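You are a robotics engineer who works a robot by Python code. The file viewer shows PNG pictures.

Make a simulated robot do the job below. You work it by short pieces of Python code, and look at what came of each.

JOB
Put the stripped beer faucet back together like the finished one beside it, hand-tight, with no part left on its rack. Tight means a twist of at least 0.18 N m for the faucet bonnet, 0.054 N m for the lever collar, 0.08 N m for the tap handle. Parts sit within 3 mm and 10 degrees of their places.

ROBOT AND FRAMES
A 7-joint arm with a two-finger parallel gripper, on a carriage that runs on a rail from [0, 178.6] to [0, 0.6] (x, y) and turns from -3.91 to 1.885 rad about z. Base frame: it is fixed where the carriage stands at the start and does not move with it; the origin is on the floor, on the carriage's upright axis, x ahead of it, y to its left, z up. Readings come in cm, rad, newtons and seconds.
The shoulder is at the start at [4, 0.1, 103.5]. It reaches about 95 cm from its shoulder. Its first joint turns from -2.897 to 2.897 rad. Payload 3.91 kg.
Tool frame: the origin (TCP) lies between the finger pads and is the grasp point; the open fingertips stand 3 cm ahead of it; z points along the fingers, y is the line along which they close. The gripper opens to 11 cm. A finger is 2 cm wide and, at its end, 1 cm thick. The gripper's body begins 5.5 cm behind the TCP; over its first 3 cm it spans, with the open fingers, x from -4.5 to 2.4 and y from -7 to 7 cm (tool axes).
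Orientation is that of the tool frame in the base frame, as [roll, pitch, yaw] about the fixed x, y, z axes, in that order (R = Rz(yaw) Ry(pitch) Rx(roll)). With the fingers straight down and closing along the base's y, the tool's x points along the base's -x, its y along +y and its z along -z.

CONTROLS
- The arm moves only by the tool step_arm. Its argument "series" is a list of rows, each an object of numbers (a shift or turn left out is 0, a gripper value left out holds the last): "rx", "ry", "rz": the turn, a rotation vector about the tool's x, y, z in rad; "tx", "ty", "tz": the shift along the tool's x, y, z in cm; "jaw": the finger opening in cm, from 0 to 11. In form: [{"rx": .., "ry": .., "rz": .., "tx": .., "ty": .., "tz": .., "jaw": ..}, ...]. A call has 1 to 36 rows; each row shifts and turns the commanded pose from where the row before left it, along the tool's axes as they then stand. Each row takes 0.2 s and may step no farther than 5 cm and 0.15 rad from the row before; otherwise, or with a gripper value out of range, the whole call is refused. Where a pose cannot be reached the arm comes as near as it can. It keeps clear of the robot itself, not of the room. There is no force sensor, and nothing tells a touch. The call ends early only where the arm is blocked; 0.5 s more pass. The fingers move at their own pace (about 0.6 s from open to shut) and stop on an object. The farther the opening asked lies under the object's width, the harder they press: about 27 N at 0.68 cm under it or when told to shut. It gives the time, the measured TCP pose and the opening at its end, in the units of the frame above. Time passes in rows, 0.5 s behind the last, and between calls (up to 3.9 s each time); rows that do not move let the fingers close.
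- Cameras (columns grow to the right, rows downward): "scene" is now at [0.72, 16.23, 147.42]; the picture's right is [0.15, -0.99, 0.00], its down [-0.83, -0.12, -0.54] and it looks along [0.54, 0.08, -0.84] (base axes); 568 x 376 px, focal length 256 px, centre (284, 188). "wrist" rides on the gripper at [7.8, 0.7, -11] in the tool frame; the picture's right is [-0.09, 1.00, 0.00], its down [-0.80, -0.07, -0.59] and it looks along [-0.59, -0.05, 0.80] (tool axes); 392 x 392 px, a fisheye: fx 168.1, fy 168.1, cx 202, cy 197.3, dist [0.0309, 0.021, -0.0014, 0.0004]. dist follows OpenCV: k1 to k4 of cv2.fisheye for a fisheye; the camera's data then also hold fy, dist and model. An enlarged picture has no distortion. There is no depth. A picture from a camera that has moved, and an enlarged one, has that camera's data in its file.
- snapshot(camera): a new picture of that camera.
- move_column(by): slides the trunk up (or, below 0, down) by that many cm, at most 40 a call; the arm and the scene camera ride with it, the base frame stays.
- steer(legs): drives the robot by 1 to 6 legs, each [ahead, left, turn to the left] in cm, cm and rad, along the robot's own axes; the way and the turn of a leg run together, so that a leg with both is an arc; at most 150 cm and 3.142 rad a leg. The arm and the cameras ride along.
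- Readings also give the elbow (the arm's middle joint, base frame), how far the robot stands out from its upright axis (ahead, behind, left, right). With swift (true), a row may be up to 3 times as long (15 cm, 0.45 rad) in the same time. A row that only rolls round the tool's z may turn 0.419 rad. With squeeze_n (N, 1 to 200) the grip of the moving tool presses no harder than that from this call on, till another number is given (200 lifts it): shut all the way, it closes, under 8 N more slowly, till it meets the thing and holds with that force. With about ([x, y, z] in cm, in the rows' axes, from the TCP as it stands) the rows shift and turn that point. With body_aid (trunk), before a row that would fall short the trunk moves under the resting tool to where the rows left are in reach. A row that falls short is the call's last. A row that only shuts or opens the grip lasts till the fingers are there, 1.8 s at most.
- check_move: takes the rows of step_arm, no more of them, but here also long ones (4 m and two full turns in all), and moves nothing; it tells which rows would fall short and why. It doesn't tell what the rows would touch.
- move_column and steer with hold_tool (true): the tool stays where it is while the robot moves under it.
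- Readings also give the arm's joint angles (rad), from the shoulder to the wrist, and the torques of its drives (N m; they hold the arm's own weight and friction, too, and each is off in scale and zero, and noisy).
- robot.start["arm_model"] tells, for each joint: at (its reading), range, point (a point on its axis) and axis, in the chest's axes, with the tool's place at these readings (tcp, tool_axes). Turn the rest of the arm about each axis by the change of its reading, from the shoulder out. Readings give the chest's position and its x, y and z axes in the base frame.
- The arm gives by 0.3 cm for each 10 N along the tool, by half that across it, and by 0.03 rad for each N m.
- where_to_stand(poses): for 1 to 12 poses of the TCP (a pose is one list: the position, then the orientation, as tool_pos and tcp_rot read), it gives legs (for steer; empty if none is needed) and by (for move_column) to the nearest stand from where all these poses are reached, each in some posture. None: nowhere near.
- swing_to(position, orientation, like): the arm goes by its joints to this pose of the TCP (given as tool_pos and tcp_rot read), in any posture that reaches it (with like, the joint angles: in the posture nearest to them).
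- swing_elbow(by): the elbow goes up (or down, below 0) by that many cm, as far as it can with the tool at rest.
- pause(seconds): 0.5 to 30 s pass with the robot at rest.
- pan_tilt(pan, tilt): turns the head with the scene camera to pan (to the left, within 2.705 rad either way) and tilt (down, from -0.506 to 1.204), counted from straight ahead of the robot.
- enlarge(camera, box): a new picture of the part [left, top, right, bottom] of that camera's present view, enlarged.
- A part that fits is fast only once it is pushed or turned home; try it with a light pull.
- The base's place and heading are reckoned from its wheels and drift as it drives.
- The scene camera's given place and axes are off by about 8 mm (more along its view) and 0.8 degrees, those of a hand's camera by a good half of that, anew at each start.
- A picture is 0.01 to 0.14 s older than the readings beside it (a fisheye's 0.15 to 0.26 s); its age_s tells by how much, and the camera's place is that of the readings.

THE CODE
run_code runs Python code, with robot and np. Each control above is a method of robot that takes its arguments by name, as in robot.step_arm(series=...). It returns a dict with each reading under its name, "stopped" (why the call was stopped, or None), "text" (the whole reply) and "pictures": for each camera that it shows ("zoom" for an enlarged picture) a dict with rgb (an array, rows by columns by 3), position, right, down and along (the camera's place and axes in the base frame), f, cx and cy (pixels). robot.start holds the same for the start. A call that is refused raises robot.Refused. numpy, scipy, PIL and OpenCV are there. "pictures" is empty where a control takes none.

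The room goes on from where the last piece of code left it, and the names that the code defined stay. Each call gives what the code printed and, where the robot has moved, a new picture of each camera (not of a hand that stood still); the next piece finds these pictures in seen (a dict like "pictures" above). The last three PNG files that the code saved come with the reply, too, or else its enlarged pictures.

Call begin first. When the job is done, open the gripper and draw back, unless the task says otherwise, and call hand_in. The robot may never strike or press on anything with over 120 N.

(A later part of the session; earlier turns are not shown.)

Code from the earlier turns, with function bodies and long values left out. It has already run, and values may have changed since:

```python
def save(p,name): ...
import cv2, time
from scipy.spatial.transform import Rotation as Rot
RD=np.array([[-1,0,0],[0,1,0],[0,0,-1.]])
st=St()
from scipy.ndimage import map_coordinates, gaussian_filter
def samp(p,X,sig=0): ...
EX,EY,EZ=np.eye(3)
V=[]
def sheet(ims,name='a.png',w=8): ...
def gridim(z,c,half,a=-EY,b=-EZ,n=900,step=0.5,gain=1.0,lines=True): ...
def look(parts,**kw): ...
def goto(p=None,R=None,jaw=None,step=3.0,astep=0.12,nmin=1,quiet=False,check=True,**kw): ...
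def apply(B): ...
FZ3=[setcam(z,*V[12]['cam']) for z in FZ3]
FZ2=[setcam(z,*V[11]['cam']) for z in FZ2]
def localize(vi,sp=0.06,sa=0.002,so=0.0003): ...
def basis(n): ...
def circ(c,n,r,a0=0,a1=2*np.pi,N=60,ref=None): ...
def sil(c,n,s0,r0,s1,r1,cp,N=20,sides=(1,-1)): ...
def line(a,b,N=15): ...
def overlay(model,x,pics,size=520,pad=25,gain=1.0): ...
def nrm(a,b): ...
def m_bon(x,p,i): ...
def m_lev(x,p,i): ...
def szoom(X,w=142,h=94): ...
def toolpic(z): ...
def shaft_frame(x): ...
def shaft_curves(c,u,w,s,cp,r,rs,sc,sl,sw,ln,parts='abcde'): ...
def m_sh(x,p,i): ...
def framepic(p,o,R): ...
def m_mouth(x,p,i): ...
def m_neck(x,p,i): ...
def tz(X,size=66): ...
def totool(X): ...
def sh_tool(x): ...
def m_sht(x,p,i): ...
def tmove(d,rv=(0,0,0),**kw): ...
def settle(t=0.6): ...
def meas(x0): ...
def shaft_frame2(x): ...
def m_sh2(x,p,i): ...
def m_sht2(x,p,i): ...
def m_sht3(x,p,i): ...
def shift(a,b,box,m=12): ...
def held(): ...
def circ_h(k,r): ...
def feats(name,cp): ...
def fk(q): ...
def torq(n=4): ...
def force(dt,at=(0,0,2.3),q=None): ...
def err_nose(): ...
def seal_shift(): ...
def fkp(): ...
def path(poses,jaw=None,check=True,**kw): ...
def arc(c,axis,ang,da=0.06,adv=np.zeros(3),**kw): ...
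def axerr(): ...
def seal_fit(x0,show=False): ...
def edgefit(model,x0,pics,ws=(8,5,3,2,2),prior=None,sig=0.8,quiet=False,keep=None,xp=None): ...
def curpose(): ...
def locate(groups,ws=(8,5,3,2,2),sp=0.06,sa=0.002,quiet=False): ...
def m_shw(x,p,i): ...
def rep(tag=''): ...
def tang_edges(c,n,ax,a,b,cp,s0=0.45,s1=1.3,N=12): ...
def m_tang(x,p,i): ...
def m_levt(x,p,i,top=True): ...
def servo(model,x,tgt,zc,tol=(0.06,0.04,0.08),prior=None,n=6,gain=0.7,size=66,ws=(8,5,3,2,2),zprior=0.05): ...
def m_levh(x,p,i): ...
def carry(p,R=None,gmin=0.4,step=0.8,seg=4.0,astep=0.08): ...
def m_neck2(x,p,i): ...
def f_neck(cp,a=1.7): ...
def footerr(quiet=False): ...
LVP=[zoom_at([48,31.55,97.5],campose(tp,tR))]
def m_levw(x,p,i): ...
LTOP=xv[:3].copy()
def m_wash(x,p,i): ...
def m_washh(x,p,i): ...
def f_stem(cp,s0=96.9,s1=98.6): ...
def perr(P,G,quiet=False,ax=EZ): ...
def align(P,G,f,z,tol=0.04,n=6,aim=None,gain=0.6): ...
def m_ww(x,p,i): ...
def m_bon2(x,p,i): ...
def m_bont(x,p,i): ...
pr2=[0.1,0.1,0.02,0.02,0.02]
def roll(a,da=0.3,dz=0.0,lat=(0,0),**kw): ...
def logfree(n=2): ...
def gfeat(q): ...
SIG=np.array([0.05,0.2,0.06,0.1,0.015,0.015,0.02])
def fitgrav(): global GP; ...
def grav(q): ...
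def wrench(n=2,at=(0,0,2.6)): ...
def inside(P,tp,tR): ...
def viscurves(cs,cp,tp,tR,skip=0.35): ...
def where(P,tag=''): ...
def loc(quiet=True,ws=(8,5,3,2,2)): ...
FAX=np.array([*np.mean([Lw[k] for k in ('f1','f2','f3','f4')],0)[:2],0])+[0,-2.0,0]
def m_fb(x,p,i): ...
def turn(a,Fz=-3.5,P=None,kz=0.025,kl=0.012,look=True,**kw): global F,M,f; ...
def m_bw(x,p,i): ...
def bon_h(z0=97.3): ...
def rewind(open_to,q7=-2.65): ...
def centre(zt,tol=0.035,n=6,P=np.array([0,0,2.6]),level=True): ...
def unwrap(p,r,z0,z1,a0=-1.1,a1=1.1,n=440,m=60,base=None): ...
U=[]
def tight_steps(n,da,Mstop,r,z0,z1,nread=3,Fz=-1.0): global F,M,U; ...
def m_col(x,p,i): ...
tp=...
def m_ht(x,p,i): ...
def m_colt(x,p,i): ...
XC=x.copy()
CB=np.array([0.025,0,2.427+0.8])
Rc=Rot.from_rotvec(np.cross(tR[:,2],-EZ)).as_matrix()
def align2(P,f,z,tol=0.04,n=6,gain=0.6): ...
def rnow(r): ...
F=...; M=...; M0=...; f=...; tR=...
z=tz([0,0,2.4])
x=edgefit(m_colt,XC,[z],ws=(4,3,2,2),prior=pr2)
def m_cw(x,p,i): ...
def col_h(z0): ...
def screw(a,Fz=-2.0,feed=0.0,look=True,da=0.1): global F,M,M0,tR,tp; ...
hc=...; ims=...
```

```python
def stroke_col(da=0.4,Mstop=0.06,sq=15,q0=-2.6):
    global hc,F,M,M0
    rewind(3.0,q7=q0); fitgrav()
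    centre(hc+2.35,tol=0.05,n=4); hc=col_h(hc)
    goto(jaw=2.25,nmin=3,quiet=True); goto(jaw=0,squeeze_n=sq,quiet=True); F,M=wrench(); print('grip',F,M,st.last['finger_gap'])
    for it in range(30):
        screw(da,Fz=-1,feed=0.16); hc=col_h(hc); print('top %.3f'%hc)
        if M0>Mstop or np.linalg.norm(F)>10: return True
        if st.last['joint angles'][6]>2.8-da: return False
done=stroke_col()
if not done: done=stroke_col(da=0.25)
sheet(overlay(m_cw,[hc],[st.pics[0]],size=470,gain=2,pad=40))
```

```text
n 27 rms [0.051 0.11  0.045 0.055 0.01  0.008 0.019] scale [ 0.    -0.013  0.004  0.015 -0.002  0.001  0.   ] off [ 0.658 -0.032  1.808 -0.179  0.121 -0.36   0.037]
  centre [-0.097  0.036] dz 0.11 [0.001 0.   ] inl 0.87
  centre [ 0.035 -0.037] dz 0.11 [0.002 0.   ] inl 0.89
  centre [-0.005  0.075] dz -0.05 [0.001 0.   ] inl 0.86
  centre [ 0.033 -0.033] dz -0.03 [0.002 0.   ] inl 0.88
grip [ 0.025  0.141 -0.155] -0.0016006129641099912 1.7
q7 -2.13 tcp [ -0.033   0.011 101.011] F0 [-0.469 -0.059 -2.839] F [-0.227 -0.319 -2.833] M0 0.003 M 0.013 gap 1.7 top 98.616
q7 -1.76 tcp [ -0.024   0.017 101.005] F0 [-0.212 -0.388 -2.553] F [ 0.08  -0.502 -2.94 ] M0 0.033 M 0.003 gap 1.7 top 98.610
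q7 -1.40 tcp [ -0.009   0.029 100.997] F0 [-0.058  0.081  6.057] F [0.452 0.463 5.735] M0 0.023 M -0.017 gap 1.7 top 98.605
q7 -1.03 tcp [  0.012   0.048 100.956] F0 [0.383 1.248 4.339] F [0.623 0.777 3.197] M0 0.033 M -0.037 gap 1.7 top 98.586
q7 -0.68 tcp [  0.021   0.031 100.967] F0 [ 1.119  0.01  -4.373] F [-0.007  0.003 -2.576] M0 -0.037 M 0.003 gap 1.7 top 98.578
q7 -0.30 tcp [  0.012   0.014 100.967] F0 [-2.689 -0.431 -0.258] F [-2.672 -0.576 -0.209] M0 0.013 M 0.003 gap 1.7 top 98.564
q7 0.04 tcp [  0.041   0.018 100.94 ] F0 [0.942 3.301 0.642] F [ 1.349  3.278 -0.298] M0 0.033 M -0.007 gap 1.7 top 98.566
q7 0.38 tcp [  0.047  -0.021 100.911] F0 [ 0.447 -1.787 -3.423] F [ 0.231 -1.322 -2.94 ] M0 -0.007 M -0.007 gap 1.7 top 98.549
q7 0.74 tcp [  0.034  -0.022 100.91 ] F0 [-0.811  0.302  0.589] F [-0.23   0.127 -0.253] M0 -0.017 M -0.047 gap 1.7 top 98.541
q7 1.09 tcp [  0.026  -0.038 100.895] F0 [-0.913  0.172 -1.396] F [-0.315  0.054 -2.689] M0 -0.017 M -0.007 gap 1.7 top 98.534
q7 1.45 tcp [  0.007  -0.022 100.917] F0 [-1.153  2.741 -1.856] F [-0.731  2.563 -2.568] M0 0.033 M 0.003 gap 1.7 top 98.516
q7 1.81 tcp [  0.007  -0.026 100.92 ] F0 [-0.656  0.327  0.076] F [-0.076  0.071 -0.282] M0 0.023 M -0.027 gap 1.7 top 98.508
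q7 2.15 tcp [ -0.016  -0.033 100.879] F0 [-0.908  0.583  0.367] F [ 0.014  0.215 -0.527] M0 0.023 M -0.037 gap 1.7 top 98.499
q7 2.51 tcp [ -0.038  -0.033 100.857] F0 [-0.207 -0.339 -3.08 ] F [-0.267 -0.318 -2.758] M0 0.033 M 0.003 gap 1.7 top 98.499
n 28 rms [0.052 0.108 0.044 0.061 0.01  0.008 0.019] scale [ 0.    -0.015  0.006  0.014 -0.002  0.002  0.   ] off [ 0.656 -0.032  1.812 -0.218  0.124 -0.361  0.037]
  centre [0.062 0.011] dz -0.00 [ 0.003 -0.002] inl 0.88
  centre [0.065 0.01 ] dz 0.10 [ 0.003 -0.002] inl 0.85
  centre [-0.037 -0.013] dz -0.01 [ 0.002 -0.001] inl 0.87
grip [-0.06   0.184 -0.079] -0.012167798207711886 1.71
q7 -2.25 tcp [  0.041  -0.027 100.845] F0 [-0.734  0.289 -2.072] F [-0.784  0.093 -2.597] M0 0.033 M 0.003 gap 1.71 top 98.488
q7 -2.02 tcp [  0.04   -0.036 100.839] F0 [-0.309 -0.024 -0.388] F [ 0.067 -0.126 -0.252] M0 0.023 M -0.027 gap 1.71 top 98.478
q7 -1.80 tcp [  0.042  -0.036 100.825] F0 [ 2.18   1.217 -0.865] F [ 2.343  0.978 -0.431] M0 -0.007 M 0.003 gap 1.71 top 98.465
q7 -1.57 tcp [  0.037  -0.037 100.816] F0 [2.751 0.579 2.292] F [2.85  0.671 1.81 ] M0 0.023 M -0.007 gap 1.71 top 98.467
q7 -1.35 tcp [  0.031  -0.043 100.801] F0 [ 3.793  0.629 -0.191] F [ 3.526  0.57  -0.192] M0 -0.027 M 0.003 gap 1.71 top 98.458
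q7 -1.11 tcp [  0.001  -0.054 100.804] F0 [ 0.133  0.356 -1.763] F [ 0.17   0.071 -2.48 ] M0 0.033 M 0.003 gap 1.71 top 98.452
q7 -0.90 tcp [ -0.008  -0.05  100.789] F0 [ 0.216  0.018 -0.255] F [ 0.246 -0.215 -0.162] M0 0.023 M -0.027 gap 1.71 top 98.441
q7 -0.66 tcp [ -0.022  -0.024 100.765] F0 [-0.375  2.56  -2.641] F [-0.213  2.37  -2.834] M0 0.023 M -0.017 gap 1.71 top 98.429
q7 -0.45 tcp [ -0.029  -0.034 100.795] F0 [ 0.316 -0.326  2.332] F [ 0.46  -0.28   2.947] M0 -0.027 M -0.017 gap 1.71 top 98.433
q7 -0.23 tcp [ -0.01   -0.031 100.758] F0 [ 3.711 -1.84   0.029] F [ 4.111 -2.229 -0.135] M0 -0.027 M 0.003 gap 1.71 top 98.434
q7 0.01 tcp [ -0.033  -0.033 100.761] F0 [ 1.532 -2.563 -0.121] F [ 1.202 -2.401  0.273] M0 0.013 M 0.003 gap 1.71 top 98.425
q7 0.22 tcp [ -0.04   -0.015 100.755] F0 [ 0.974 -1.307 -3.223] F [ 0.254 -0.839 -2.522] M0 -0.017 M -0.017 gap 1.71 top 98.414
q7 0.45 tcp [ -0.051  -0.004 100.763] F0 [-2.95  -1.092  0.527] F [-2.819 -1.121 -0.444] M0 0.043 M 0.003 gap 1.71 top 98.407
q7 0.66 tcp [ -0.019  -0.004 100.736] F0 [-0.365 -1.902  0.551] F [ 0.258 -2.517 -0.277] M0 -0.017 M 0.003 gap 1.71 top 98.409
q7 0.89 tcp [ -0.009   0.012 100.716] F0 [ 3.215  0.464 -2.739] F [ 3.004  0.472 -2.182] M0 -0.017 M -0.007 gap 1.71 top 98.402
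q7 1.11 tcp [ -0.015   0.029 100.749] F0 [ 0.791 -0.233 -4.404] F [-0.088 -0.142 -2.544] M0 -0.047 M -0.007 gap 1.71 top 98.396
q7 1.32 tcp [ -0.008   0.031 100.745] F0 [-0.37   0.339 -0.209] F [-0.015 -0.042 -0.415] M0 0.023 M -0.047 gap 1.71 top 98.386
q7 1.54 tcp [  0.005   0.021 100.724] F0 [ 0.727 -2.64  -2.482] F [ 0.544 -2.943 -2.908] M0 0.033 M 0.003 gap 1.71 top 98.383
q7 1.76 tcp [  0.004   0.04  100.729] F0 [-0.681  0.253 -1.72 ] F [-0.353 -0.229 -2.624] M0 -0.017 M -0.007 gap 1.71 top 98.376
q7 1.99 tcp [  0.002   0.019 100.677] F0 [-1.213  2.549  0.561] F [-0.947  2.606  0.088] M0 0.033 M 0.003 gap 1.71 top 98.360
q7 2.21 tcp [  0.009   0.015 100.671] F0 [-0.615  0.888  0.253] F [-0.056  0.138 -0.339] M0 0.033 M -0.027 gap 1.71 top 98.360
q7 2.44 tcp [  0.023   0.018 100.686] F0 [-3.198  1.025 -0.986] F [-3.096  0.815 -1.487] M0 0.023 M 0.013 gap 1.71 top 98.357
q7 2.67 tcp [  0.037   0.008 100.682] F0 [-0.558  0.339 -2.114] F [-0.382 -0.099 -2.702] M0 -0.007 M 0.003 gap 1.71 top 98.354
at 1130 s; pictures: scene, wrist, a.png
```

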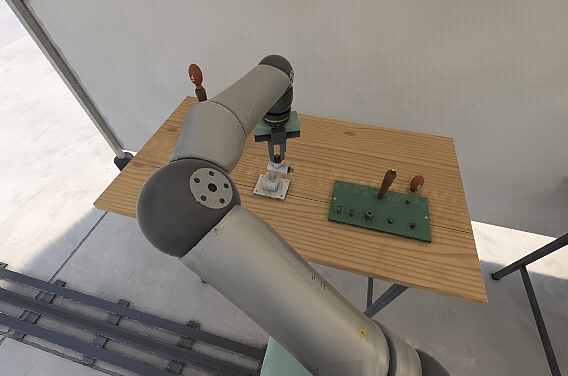

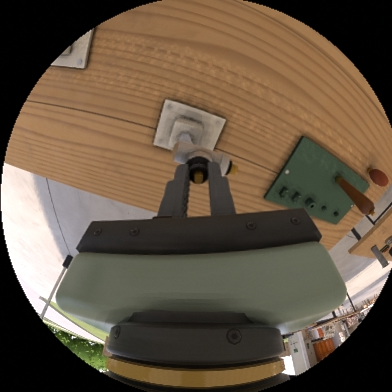

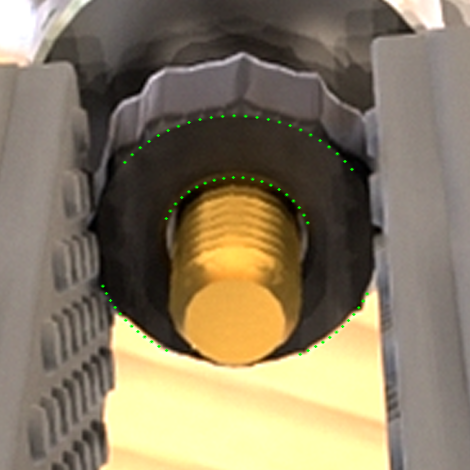

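```python
done=stroke_col(da=0.2,Mstop=0.06)
sheet(overlay(m_cw,[hc],[st.pics[0]],size=470,gain=2,pad=40))
```

```text
n 29 rms [0.052 0.109 0.045 0.06  0.009 0.008 0.019] scale [-0.    -0.017  0.008  0.013 -0.003  0.002  0.   ] off [ 0.653 -0.032  1.822 -0.201  0.126 -0.362  0.038]
  centre [ 0.085 -0.049] dz 0.09 [-0.001  0.001] inl 0.84
  centre [ 0.084 -0.049] dz 0.09 [-0.001  0.001] inl 0.82
  centre [-0.045  0.026] dz 0.09 [-0.001  0.001] inl 0.83
  centre [0.067 0.054] dz -0.12 [-0.001  0.002] inl 0.87
grip [ 0.419 -2.634 -0.221] -0.022849045478728364 1.82
q7 -2.30 tcp [ -0.046   0.007 100.813] F0 [ 0.27  -2.535 -1.73 ] F [ 0.35  -2.887 -2.159] M0 0.002 M -0.018 gap 1.82 top 98.344
q7 -2.12 tcp [  0.029  -0.013 100.807] F0 [-0.009 -0.335  0.415] F [-0.096  0.253 -0.257] M0 -0.028 M -0.018 gap 1.72 top 98.338
q7 -1.93 tcp [  0.056  -0.024 100.808] F0 [2.195 0.625 0.126] F [ 2.846  1.237 -1.371] M0 0.012 M 0.042 gap 1.71 top 98.329
q7 -1.75 tcp [  0.047  -0.03  100.807] F0 [ 2.878  1.131 -0.484] F [ 2.901  0.627 -0.213] M0 0.012 M 0.022 gap 1.71 top 98.331
q7 -1.57 tcp [  0.028  -0.031 100.788] F0 [0.152 0.33  0.067] F [ 0.094  0.126 -0.205] M0 -0.008 M -0.038 gap 1.71 top 98.326
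q7 -1.39 tcp [  0.024  -0.036 100.775] F0 [-0.112 -0.012 -1.795] F [ 0.194 -0.23  -2.652] M0 0.002 M -0.008 gap 1.71 top 98.316
q7 -1.21 tcp [  0.016  -0.047 100.78 ] F0 [-0.289 -0.003 -2.592] F [ 0.011 -0.206 -2.844] M0 0.032 M 0.002 gap 1.71 top 98.319
q7 -1.03 tcp [  0.009  -0.048 100.772] F0 [-0.493  0.246  0.148] F [ 0.087 -0.074 -0.192] M0 0.022 M -0.048 gap 1.71 top 98.315
q7 -0.85 tcp [ -0.01   -0.042 100.747] F0 [-0.075 -0.286 -0.221] F [ 0.508 -0.092 -0.333] M0 0.022 M -0.038 gap 1.71 top 98.312
q7 -0.67 tcp [ -0.015  -0.033 100.753] F0 [ 0.481 -0.285  0.149] F [ 0.428 -0.317 -0.152] M0 0.022 M -0.028 gap 1.71 top 98.301
q7 -0.48 tcp [ -0.02   -0.028 100.77 ] F0 [ 2.181  0.702 -1.794] F [ 2.548  0.367 -2.56 ] M0 0.022 M 0.002 gap 1.71 top 98.309
q7 -0.30 tcp [ -0.01   -0.024 100.726] F0 [ 2.737 -1.003 -2.439] F [ 2.805 -1.464 -2.866] M0 0.002 M 0.002 gap 1.71 top 98.302
q7 -0.13 tcp [ -0.034  -0.014 100.745] F0 [ 0.232 -0.227 -1.945] F [ 0.229 -0.116 -2.705] M0 0.002 M 0.012 gap 1.71 top 98.290
q7 0.05 tcp [ -0.026   0.002 100.731] F0 [-1.165  2.585  0.401] F [-0.876  2.477 -0.482] M0 0.032 M -0.008 gap 1.71 top 98.279
q7 0.23 tcp [ -0.034   0.004 100.734] F0 [-1.116  1.184  0.371] F [-0.325  0.579 -0.287] M0 0.012 M -0.018 gap 1.71 top 98.275
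q7 0.41 tcp [ -0.023  -0.001 100.709] F0 [-0.111  0.166 -2.589] F [ 0.138 -0.32  -2.616] M0 -0.008 M -0.008 gap 1.71 top 98.272
q7 0.57 tcp [ -0.015  -0.    100.699] F0 [ 0.291 -0.544 -0.671] F [ 0.087 -0.258 -0.095] M0 -0.008 M -0.038 gap 1.71 top 98.268
q7 0.76 tcp [ -0.011  -0.    100.699] F0 [ 0.444 -2.497  0.075] F [ 0.848 -2.887 -0.567] M0 0.012 M 0.002 gap 1.71 top 98.266
q7 0.93 tcp [ -0.006  -0.002 100.685] F0 [ 1.496 -2.82  -1.04 ] F [ 0.806 -2.557 -0.008] M0 0.002 M 0.002 gap 1.71 top 98.261
q7 1.10 tcp [ -0.013   0.006 100.69 ] F0 [-2.655 -1.672  0.887] F [-2.472 -1.475  0.255] M0 -0.038 M 0.002 gap 1.71 top 98.252
q7 1.29 tcp [ -0.016   0.028 100.714] F0 [-1.578 -1.642 -0.626] F [-2.175 -1.43  -0.607] M0 0.022 M -0.018 gap 1.71 top 98.256
q7 1.47 tcp [ -0.008   0.035 100.706] F0 [-0.766 -0.515 -2.17 ] F [-0.318 -0.473 -3.033] M0 0.022 M 0.002 gap 1.71 top 98.248
q7 1.63 tcp [  0.008   0.015 100.692] F0 [ 0.9   -2.749 -0.197] F [ 0.441 -2.624 -0.385] M0 -0.008 M -0.008 gap 1.71 top 98.246
q7 1.81 tcp [  0.006   0.022 100.68 ] F0 [-0.029 -0.813  0.221] F [ 0.043 -0.275 -0.108] M0 0.022 M -0.028 gap 1.71 top 98.244
q7 2.00 tcp [  0.003   0.016 100.653] F0 [-1.016  2.603  0.862] F [-0.681  2.6    0.109] M0 0.012 M -0.008 gap 1.71 top 98.233
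q7 2.17 tcp [  0.004   0.024 100.643] F0 [-1.366  3.112  1.224] F [-0.637  2.849  0.22 ] M0 0.022 M 0.002 gap 1.71 top 98.223
q7 2.35 tcp [  0.021   0.025 100.667] F0 [-0.751  1.005  0.569] F [-0.096  0.071 -0.574] M0 -0.018 M -0.038 gap 1.71 top 98.219
q7 2.54 tcp [  0.019   0.014 100.651] F0 [-1.07   0.649 -2.095] F [-0.588  0.296 -2.793] M0 0.012 M 0.002 gap 1.71 top 98.215
q7 2.71 tcp [  0.034   0.006 100.68 ] F0 [-0.632  0.452 -2.282] F [-0.373  0.252 -2.847] M0 -0.008 M 0.012 gap 1.71 top 98.210
at 1180 s; pictures: scene, wrist, a.png
```

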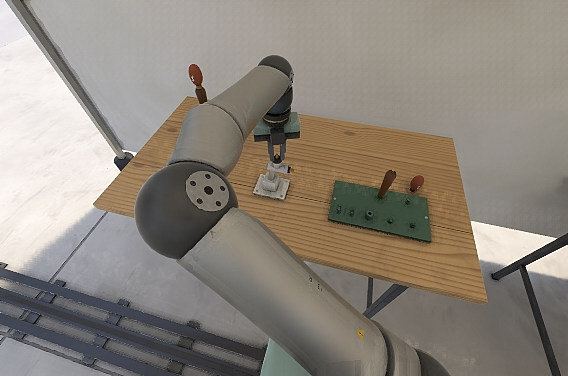

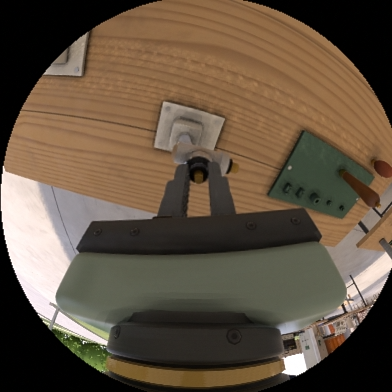

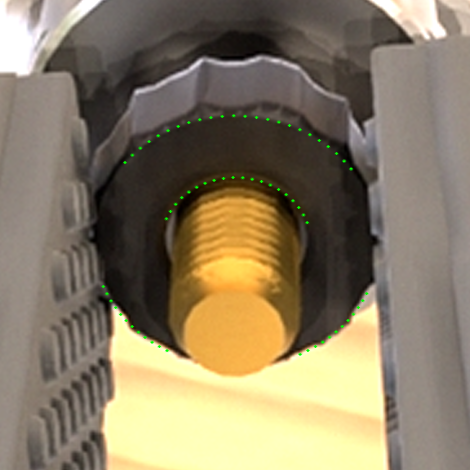

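```python
done=stroke_col(da=0.15,Mstop=0.06)
sheet(overlay(m_cw,[hc],[st.pics[0]],size=470,gain=2,pad=40))
```

```text
n 30 rms [0.053 0.107 0.044 0.061 0.01  0.007 0.019] scale [ 0.    -0.017  0.008  0.013 -0.003  0.003  0.   ] off [ 0.65  -0.031  1.825 -0.212  0.131 -0.366  0.038]
  centre [-0.031 -0.097] dz 0.03 [-0.001  0.001] inl 0.86
  centre [0.035 0.028] dz 0.02 [-0.002  0.001] inl 0.86
grip [ 0.21  -0.49  -0.126] -0.0033786174921371557 1.82
q7 -2.34 tcp [ -0.026  -0.    100.538] F0 [ 0.628 -2.4   -0.558] F [ 0.578 -2.51  -0.187] M0 0.002 M 0.012 gap 1.82 top 98.192
q7 -2.20 tcp [ -0.021   0.003 100.536] F0 [-0.111 -0.71   0.466] F [ 0.162 -0.503 -0.158] M0 -0.008 M -0.028 gap 1.82 top 98.189
q7 -2.06 tcp [ -0.018   0.006 100.536] F0 [-0.211  0.056  0.149] F [ 0.058 -0.131 -0.109] M0 0.032 M -0.018 gap 1.82 top 98.189
q7 -1.93 tcp [ -0.013   0.008 100.537] F0 [-0.446  0.322  0.171] F [ 0.092  0.026 -0.23 ] M0 -0.008 M -0.018 gap 1.82 top 98.187
q7 -1.78 tcp [ -0.017   0.018 100.52 ] F0 [-0.543  0.429  0.135] F [-0.051 -0.053 -0.242] M0 0.042 M -0.028 gap 1.82 top 98.187
q7 -1.66 tcp [ -0.018   0.028 100.504] F0 [ 0.172 -0.032 -2.697] F [ 0.225 -0.454 -2.662] M0 0.002 M -0.008 gap 1.82 top 98.178
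q7 -1.52 tcp [ -0.012   0.011 100.513] F0 [-0.227 -2.336 -0.227] F [ 0.093 -2.663 -0.445] M0 0.022 M 0.002 gap 1.82 top 98.175
q7 -1.38 tcp [ -0.012   0.018 100.501] F0 [ 0.415 -1.578 -3.034] F [ 0.524 -1.416 -2.825] M0 0.032 M -0.008 gap 1.82 top 98.173
q7 -1.24 tcp [  0.003   0.047 100.465] F0 [-0.198  1.805 -0.372] F [-0.663  2.387  0.054] M0 0.022 M 0.002 gap 1.82 top 98.171
q7 -1.10 tcp [  0.      0.053 100.483] F0 [-1.427  2.891  0.784] F [-1.318  2.693  0.223] M0 0.022 M -0.008 gap 1.82 top 98.170
q7 -0.98 tcp [  0.008   0.052 100.478] F0 [-0.701  0.805 -2.537] F [-0.603  0.701 -2.911] M0 0.032 M 0.002 gap 1.79 top 98.166
q7 -0.84 tcp [  0.02    0.058 100.464] F0 [-0.124  0.376  2.328] F [-0.063  0.392  3.004] M0 -0.038 M -0.018 gap 1.79 top 98.166
q7 -0.71 tcp [  0.024   0.048 100.468] F0 [ 1.239 -0.081 -3.789] F [ 0.128 -0.081 -2.463] M0 -0.048 M -0.008 gap 1.79 top 98.154
q7 -0.57 tcp [  0.025   0.024 100.472] F0 [ 0.288 -2.472 -3.356] F [ 0.22  -2.509 -2.907] M0 0.022 M 0.012 gap 1.79 top 98.154
q7 -0.43 tcp [  0.007   0.012 100.474] F0 [ 1.122 -1.055 -1.461] F [ 0.448 -0.471  0.123] M0 0.042 M -0.028 gap 1.78 top 98.159
q7 -0.30 tcp [ -0.015  -0.008 100.473] F0 [-0.184  0.25   0.903] F [ 0.509  0.605 -0.073] M0 -0.018 M 0.012 gap 1.7 top 98.158
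q7 -0.17 tcp [ -0.009   0.    100.466] F0 [ 0.075  0.02  -2.887] F [-0.124 -0.117 -2.707] M0 0.072 M 0.032 gap 1.7 top 98.149
at 1214 s; pictures: scene, wrist, a.png
```

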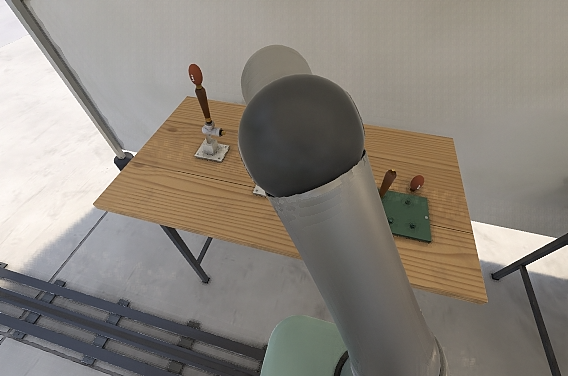

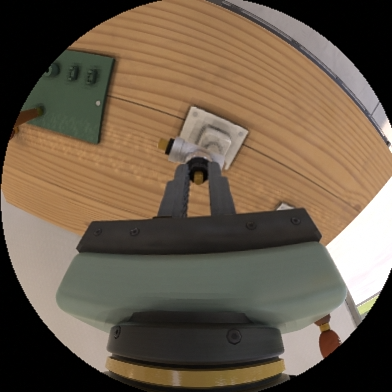

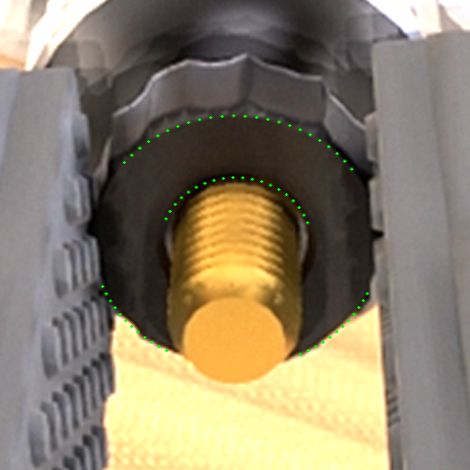

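```python
def tight2(n,da,Mstop,r,z0,z1,gain=1.0):
    global F,M,U,M0
    U=[]
    for it in range(n):
        dz=float(np.clip(0.02*(F[2]+1),-0.1,0.1)) if abs(F[2]+1)>2.5 else 0; lat=np.clip(-0.012*F[:2],-0.05,0.05)*(np.abs(F[:2])>3)
        r_=roll(da,dz=dz,lat=lat); F0,M0=rnow(r_); F,M=wrench(1); tp,tR=loc(); U.append((unwrap(st.pics[0],r,z0,z1)[0]*float(gain)).clip(0,255).astype(np.uint8))
        print('q7 %.3f'%st.last['joint angles'][6],'yaw %.4f'%np.arctan2(-tR[1,0],-tR[0,0]),'tcp',tp-[LTOP[0],LTOP[1],0],'F',F,'M0 %.3f M %.3f'%(M0,M),'gap',st.last['finger_gap'])
        if M0>Mstop or np.linalg.norm(F)>12 or st.last['joint angles'][6]>2.75: break
    sheet([cv2.resize(u,None,fx=2,fy=1.2) for u in U],w=1)
goto(jaw=0,squeeze_n=200,quiet=True); F,M=wrench(1); print(F,M,st.last['finger_gap'])
tight2(14,0.08,0.135,0.93,hc-0.95,hc+0.1,gain=2); print(col_h(hc))
```

```text
[-2.593 -1.343 -2.647] -0.008396951702207944 1.68
q7 -0.103 yaw 0.4046 tcp [ -0.003  -0.008 100.468] F [-0.018  0.004 -0.296] M0 0.042 M 0.042 gap 1.68
q7 -0.031 yaw 0.3273 tcp [  0.003  -0.01  100.455] F [-0.078  0.213  0.017] M0 0.022 M 0.022 gap 1.68
q7 0.038 yaw 0.2478 tcp [ -0.01   -0.022 100.464] F [ 0.479 -2.675 -2.669] M0 0.102 M 0.072 gap 1.68
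q7 0.120 yaw 0.1620 tcp [ -0.013  -0.005 100.461] F [ 0.133 -0.329 -0.4  ] M0 0.172 M 0.112 gap 1.68
98.1440278122082
at 1219 s; pictures: scene, wrist, a.png
```

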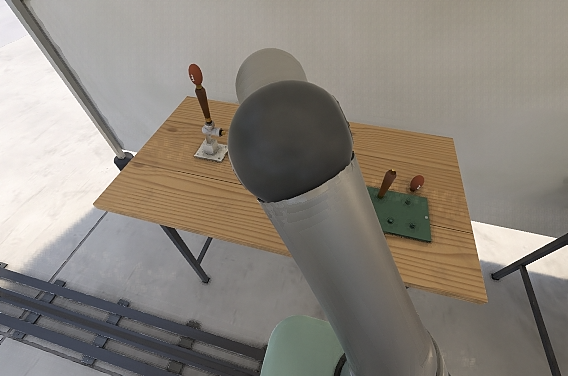

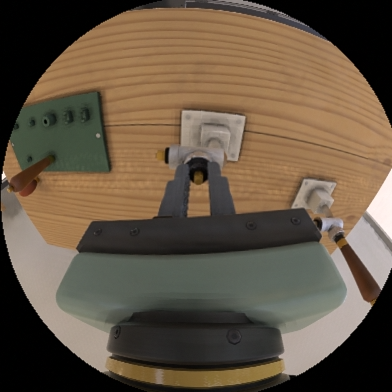

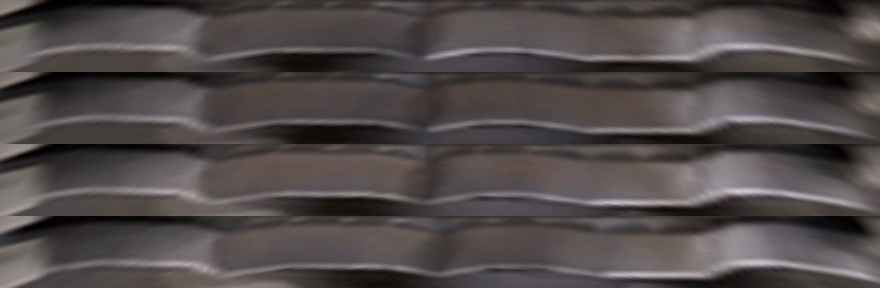

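```python
LT=[st.pics[0]]
U=[]
for it in range(10):
    r_=roll(-0.02); F0,M0=rnow(r_); F,M=wrench(2); tp,tR=loc(); U.append((unwrap(st.pics[0],0.93,hc-0.95,hc+0.1)[0]*2.0).clip(0,255).astype(np.uint8)); LT.append(st.pics[0])
    print('q7 %.3f'%st.last['joint angles'][6],'yaw %.4f'%np.arctan2(-tR[1,0],-tR[0,0]),'F',F,'M0 %.3f M %.3f'%(M0,M),'gap',st.last['finger_gap'])
    if min(M,M0)<-0.058: break
sheet([cv2.resize(u,None,fx=2,fy=1.2) for u in U],w=1)
def polyphase(p,c,r,ns=(12,14,16,18,20,24,28,32)):
    a=np.linspace(0,2*np.pi,240,endpoint=False); s=np.arange(-0.045,0.0451,0.003)
    X=c+((r+s)[None,:,None]*np.stack([np.cos(a),np.sin(a),0*a],1)[:,None])
    g=np.linalg.norm(np.diff(gaussian_filter(samp(p,X),(0.7,2,0)),axis=1),axis=-1); gw=np.clip(g-0.6*g.max(1)[:,None],0,None); e=(gw*(s[1:]-0.0015)).sum(1)/gw.sum(1); w=np.minimum(g.max(1)/np.median(g.max(1)),1)**2
    e=e-gaussian_filter(e,8,mode='wrap'); e=e.clip(-0.008,0.008)
    return {n:(round(abs((w*e*np.exp(-1j*n*a)).sum())/w.sum()*1e4,1),round(np.degrees(-np.angle((w*e*np.exp(-1j*n*a)).sum()))/n,1)) for n in ns}
for p in LVP+[LT[0],LT[-1]]: print({k:(float(a),float(b)) for k,(a,b) in polyphase(p,LTOP,0.296).items()})
```

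```text
q7 0.106 yaw 0.1774 F [ 0.095 -0.147 -0.089] M0 -0.138 M -0.103 gap 1.68
{12: (6.2, 8.0), 14: (5.3, -5.0), 16: (3.9, -0.6), 18: (1.5, 7.3), 20: (5.3, 1.1), 24: (0.7, -7.4), 28: (0.9, 5.2), 32: (0.6, -2.3)}
{12: (4.6, -11.5), 14: (4.6, -0.4), 16: (1.3, -1.2), 18: (4.0, 0.3), 20: (0.6, -3.2), 24: (3.1, -3.2), 28: (2.3, -0.0), 32: (2.5, 0.2)}
{12: (6.4, -8.9), 14: (4.0, 11.1), 16: (9.5, 1.5), 18: (4.0, -0.8), 20: (3.6, 8.4), 24: (0.7, 4.6), 28: (2.2, 0.8), 32: (1.4, -0.1)}
{12: (7.4, -9.0), 14: (2.9, 7.9), 16: (8.2, 1.9), 18: (1.9, 0.2), 20: (2.1, 8.6), 24: (1.2, 1.6), 28: (2.3, 1.2), 32: (0.6, -5.3)}
at 1221 s; pictures: scene, wrist, a.png
```

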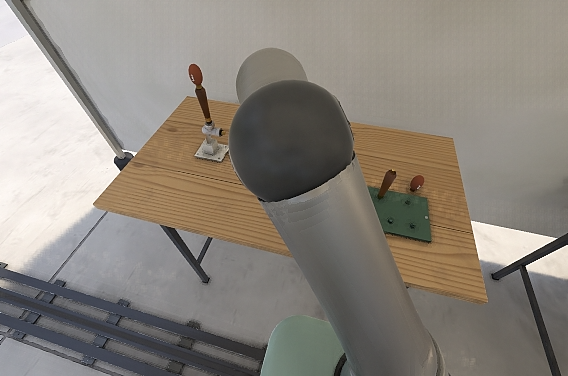

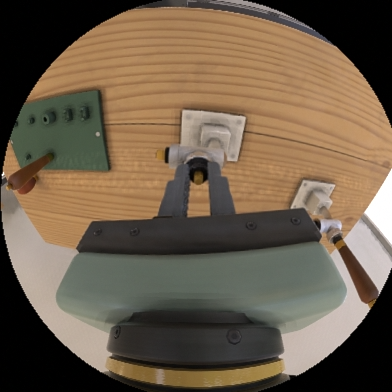

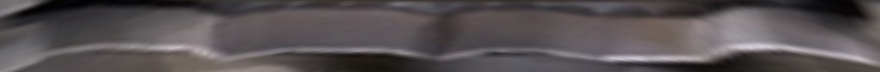

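```python
tight2(4,0.03,0.15,0.93,hc-0.95,hc+0.1,gain=2); hc=col_h(hc); print(hc)
goto(jaw=3.2,nmin=4,quiet=True); goto(st.p+[0,0,5],step=1,quiet=True); st.held=None
st.tower=[(0.45,96.5,99.3),(1.5,95.85,97.07),(0.97,97.3,98.15)]
# handle's profile, from the finished one and from the rack
sheet([gridim(FZ2[1],[FAX[0],FAX[1],108],4,n=620,step=0.25,gain=1.3),gridim(FZ3[1],[FAX[0],FAX[1],100],4,n=620,step=0.25,gain=1.3),gridim(FZ2[2],[FAX[0],FAX[1],113],4,n=620,step=0.25,gain=1.3)],'b.png')
sheet([gridim(V[18]['parts']['htop'] if 'htop' in V[18]['parts'] else V[18]['parts']['handle'],[52,0.57,90],6,n=620,step=0.25,gain=1.3),gridim(V[19]['parts']['handle'],[52,0.57,87],3,a=-EX,n=620,step=0.25,gain=1.3)],'a.png')
```

```text
q7 0.127 yaw 0.1558 tcp [ -0.012  -0.003 100.462] F [ 0.185 -0.082 -0.668] M0 0.182 M 0.102 gap 1.68
98.14499107652007
at 1224 s; pictures: scene, wrist, b.png, a.png
```

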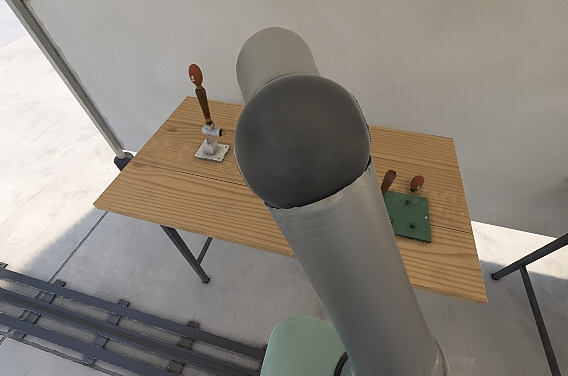

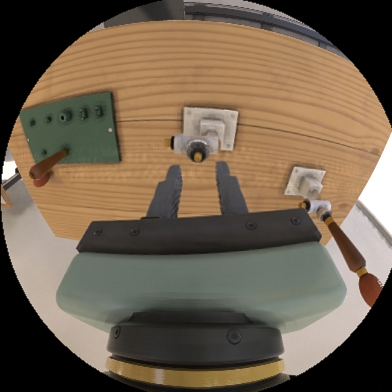

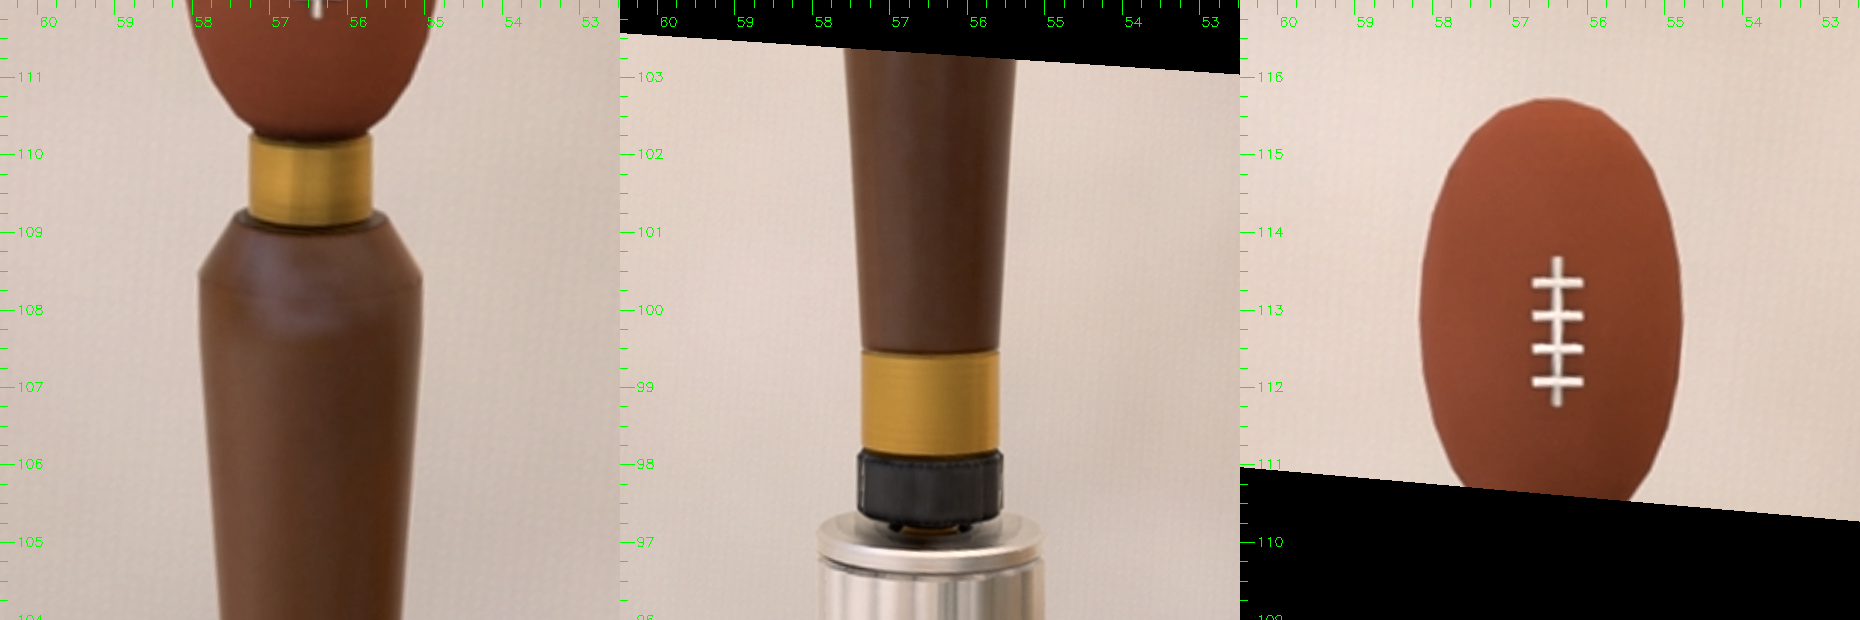

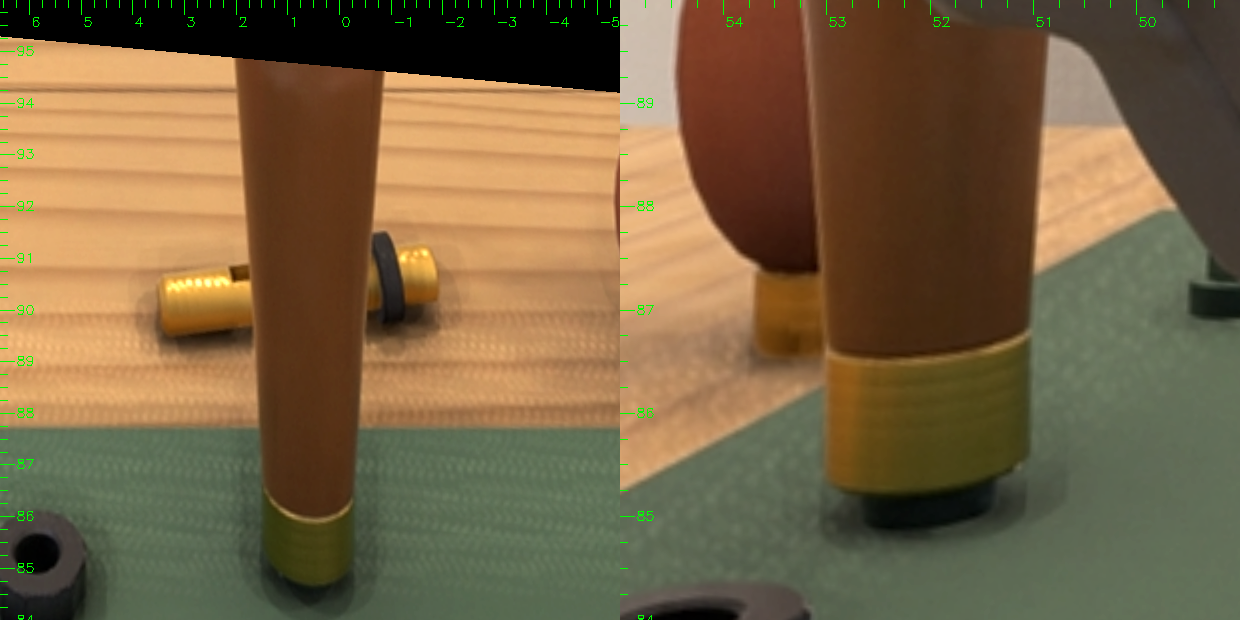

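```python
HP=np.array([51.99,0.572,85.39])
goto([50,16,108],RD,jaw=5.0); goto([HP[0],HP[1],104],RD); settle(); logfree()
def rh(s): return 0.89+(s-1.35)*(1.45-0.89)/(9.75-1.35)
def handle_curves(c,n,cp,top=True,smax=8.5,bottom=True):
    out=sil(c,n,1.6,rh(1.6),smax,rh(smax),cp,N=30)+[circ(c+1.33*n,n,0.9,-1.2,1.2,20,ref=cp)]
    if bottom: out.append(circ(c+0.02*n,n,0.895,-1.2,1.2,20,ref=cp))
    if top: out+=[circ(c+11.0*n,n,0.963,-1.9,1.9,30,ref=cp),circ(c+11.97*n,n,0.398,N=30)]
    return out
def m_hant(x,p,i):
    n=-nrm(x[3],x[4]); cs=handle_curves(x[:3],n,p['position'],top=st.htop,smax=st.hmax)
    return cs
st.htop=True; st.hmax=8.5
goto([HP[0],HP[1],100.5],RD,step=1.5); settle()
o=totool(HP); nn=totool(HP-EZ)-o; z=tz(o-[0,0,7],size=80)
x=edgefit(m_hant,[*o,nn[0],nn[1]],[z],prior=[0.1,0.1,0.05,0.01,0.01]); print(o,nn)
sheet(overlay(m_hant,x,[z],pad=30,size=780,gain=1.3))
```

```text
t 1226.1 pos [50.03, 16.08, 107.84] err [ 0.03  0.08 -0.16] aerr [-0.001  0.003 -0.003] gap 4.99 q [-1.042, 0.398, -0.916, 1.693, 0.335, 1.22, 0.047] stop None
t 1227.7 pos [51.82, 0.61, 103.69] err [-0.17   0.038 -0.31 ] aerr [-0.001  0.003 -0.003] gap 4.99 q [-0.728, 0.429, -0.918, 1.789, 0.375, 1.115, -0.314] stop None
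t 1230.2 pos [51.94, 0.52, 100.42] err [-0.05  -0.052 -0.08 ] aerr [-0.003  0.003 -0.003] gap 4.99 q [-0.71, 0.478, -0.901, 1.833, 0.429, 1.042, -0.358] stop None
x [-0.139  0.092 15.071 -0.007  0.003] 
 sd [0.017 0.012 0.044 0.002 0.001] med 0.454 inl 0.82
[-0.099  0.115 15.058] [-0.003  0.002  1.   ]
at 1231 s; pictures: scene, wrist, a.png
```

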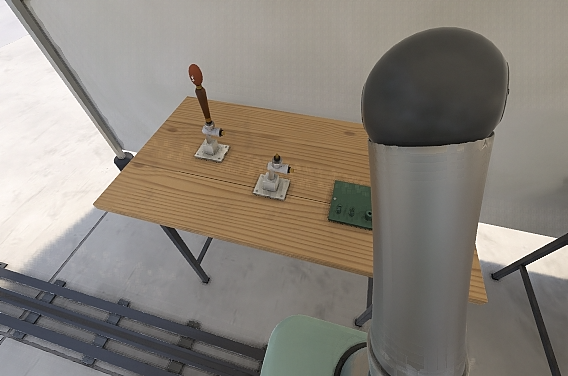

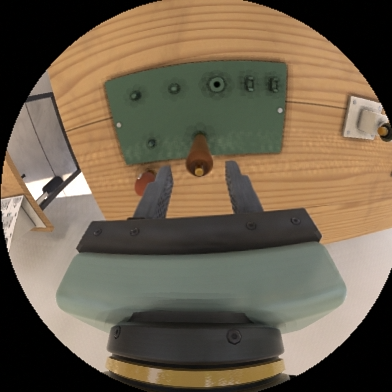

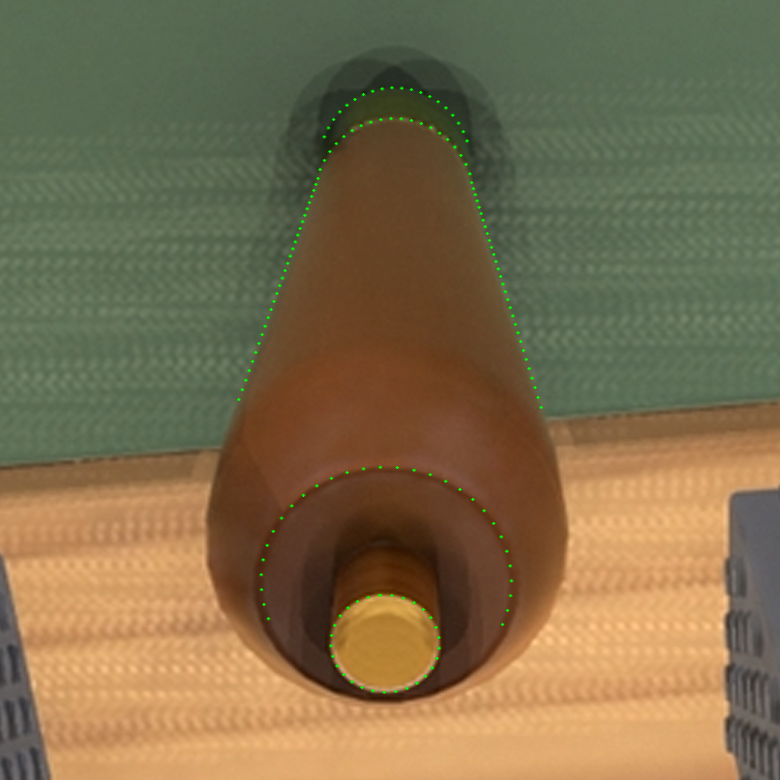

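```python
def m_hanb(x,p,i):
    n=-nrm(x[3],x[4]); return handle_curves(x[:3]-10*n,n,p['position'],top=st.htop,smax=st.hmax)
x[:3]=x[:3]-10*nrm(x[3],x[4])
pr=[0.1,0.1,0.04,0.003,0.003]
goto(jaw=4.4,nmin=2,quiet=True)
x,z=servo(m_hanb,x,[0,0,2.0],[0,0,2.5],prior=pr,n=1,size=100)
tmove([0,0,0],rv=(-x[4]*0.7,x[3]*0.7,0),quiet=True); x[3:]*=0.3
x,z=servo(m_hanb,x,[0,0,0.0],[0,0,2.5],prior=[0.1,0.1,0.04,0.005,0.005],tol=(0.04,0.05,0.1),gain=0.55,n=8,size=100)
ims=overlay(m_hanb,x,[z],pad=30,size=620,gain=1.3)
goto(jaw=3.3,nmin=3,quiet=True); goto(jaw=0,squeeze_n=200,quiet=True); F,M=wrench(); print(st.last['finger_gap'],F)
st.hmax=4.0
z=tz([0,0,2.5],100); x=edgefit(m_hanb,x,[z],ws=(4,3,2,2),prior=pr2); ims+=overlay(m_hanb,x,[z],pad=30,size=620,gain=1.3)
for i in range(3):
    r=goto(st.p+[0,0,0.5],step=0.25,quiet=True); print(rnow(r)[0],st.last['finger_gap'])
settle(1); z=tz([0,0,2.5],100); x=edgefit(m_hanb,x,[z],ws=(6,4,3,2,2),prior=pr2); ims+=overlay(m_hanb,x,[z],pad=30,size=620,gain=1.3)
sheet(ims)
```

```text
[ 0.016 -0.052  2.195 -0.007  0.003] inl 0.73
[-0.116 -0.072 -0.006  0.004  0.001] inl 0.76
[-0.105  0.024  0.024  0.005  0.   ] inl 0.77
[-0.008 -0.004  0.024  0.006  0.001] inl 0.76
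2.76 [-0.114  0.141 -0.023]
x [-0.007 -0.011  0.024  0.007  0.004] 
 sd [0.014 0.006 0.019 0.001 0.001] med 0.391 inl 0.81
[-0.193 -0.324  0.862] 2.76
[-0.247  0.256  1.31 ] 2.76
[ 0.039 -0.206  0.452] 2.76
x [-0.012 -0.009  0.029  0.005  0.005] 
 sd [0.014 0.006 0.019 0.002 0.001] med 0.481 inl 0.67
at 1244 s; pictures: scene, wrist, a.png
```

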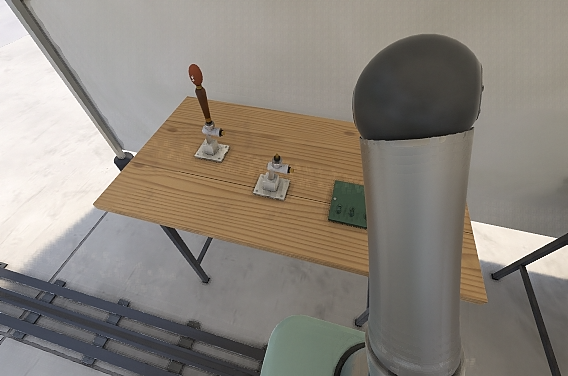

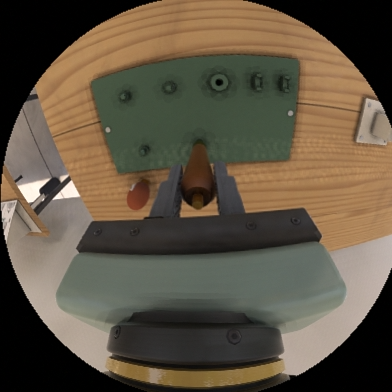

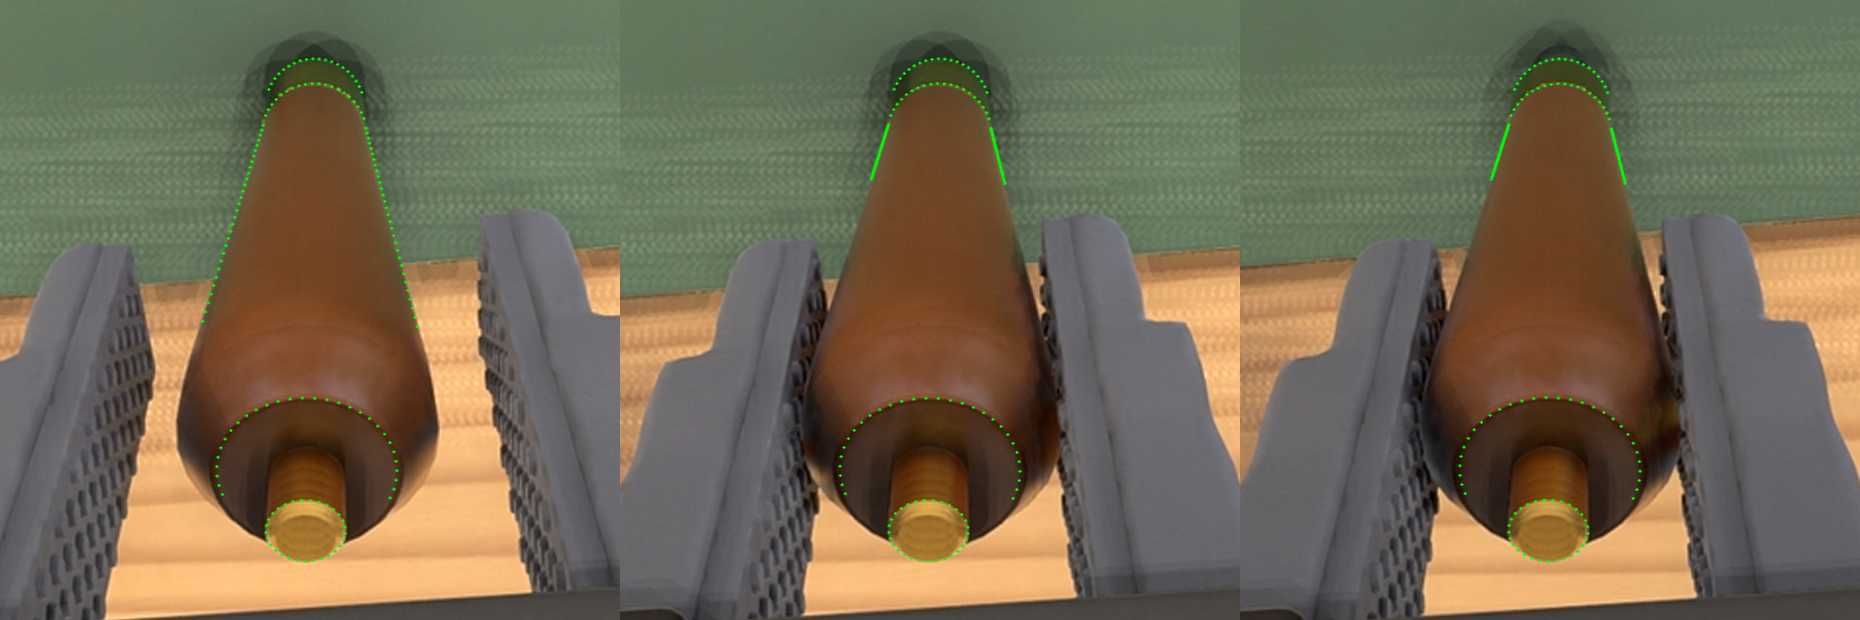

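```python
XN=x.copy()
carry(st.p+[0,0,2.5],gmin=2.4); carry([50,16,101],gmin=2.4); carry([49,21,111],gmin=2.4); carry([LTOP[0],LTOP[1],111.5],gmin=2.4)
logfree()
for k in range(3):
    a=max((-2.6-st.last['joint angles'][6])/0.92,-1.1); roll(a,da=0.12); logfree()
fitgrav(); print(st.last['joint angles'])
def inhand():
    z1=tz([0,0,2.5],100); z2=tz([0,0,9],66); st.hmax=4.0
    def m(x,p,i):
        n=-nrm(x[3],x[4]); return handle_curves(x[:3]-10*n,n,p['position'],top=(i==0),smax=4.0)
    x=edgefit(m,XN,[z1,z2],ws=(5,3,2,2),prior=[0.1,0.1,0.02,0.02,0.02]); return x,overlay(m,x,[z1,z2],pad=40,size=470,gain=1.3)
XN,ims=inhand(); HB=XN[:3]+10*nrm(XN[3],XN[4]); print(HB)
_inside=inside
def inside(P,tp,tR):
    m=_inside(P,tp,tR)
    if st.handle:
        T=(P-tp)@tR; s=10.03-T[...,2]; m|=(s>-0.1)&(s<12)&(np.hypot(T[...,0],T[...,1])<np.clip(rh(s),0.9,1.45)+0.12)
    return m
st.handle=True; st.held=None
st.near=lambda cp:[circ(LTOP,EZ,0.296,N=40),circ(np.array([*LTOP[:2],97.075]),EZ,1.42,-1.5,1.5,40,ref=cp),circ(np.array([*LTOP[:2],98.145]),EZ,0.885,-1.2,1.2,30,ref=cp)]
st.nearc=np.array([48,31.55,98.0])
f,tR=where(HB); sheet(ims+st.ov[:2])
```

```text
t 1244.9 pos [52.0, 0.48, 99.23] err [-0.179 -0.083  0.005] aerr [-0.001 -0.001 -0.002] gap 2.76 q [-0.702, 0.49, -0.888, 1.85, 0.449, 1.009, -0.37] stop None
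t 1250.7 pos [49.89, 16.02, 101.01] err [-0.11  0.02  0.01] aerr [-0.003 -0.001 -0.002] gap 2.76 q [-1.011, 0.473, -0.871, 1.806, 0.412, 1.051, -0.012] stop None
t 1255.2 pos [48.92, 20.93, 111.12] err [-0.08 -0.07  0.12] aerr [-0.003 -0.001 -0.002] gap 2.76 q [-1.147, 0.403, -0.946, 1.607, 0.337, 1.299, 0.152] stop None
t 1259.4 pos [47.85, 31.5, 111.52] err [-0.134 -0.051  0.02 ] aerr [-0.001 -0.001 -0.002] gap 2.76 q [-1.203, 0.51, -0.859, 1.428, 0.386, 1.372, 0.335] stop None
n 35 rms [0.051 0.102 0.042 0.061 0.009 0.007 0.018] scale [ 0.    -0.024  0.011  0.017 -0.004  0.003  0.   ] off [ 0.652 -0.031  1.806 -0.28   0.112 -0.327  0.038]
[-0.803, 0.403, -0.257, 1.422, 0.099, 1.326, -2.62]
x [-0.021 -0.014  0.039  0.006  0.004] 
 sd [0.013 0.006 0.019 0.001 0.001] med 0.403 inl 0.8
[ 0.04   0.023 10.039]
 part [  0.051  -0.169 101.522] axis [0.005 0.001] inl 0.78 q7 -2.62
at 1270 s; pictures: scene, wrist, a.png
```

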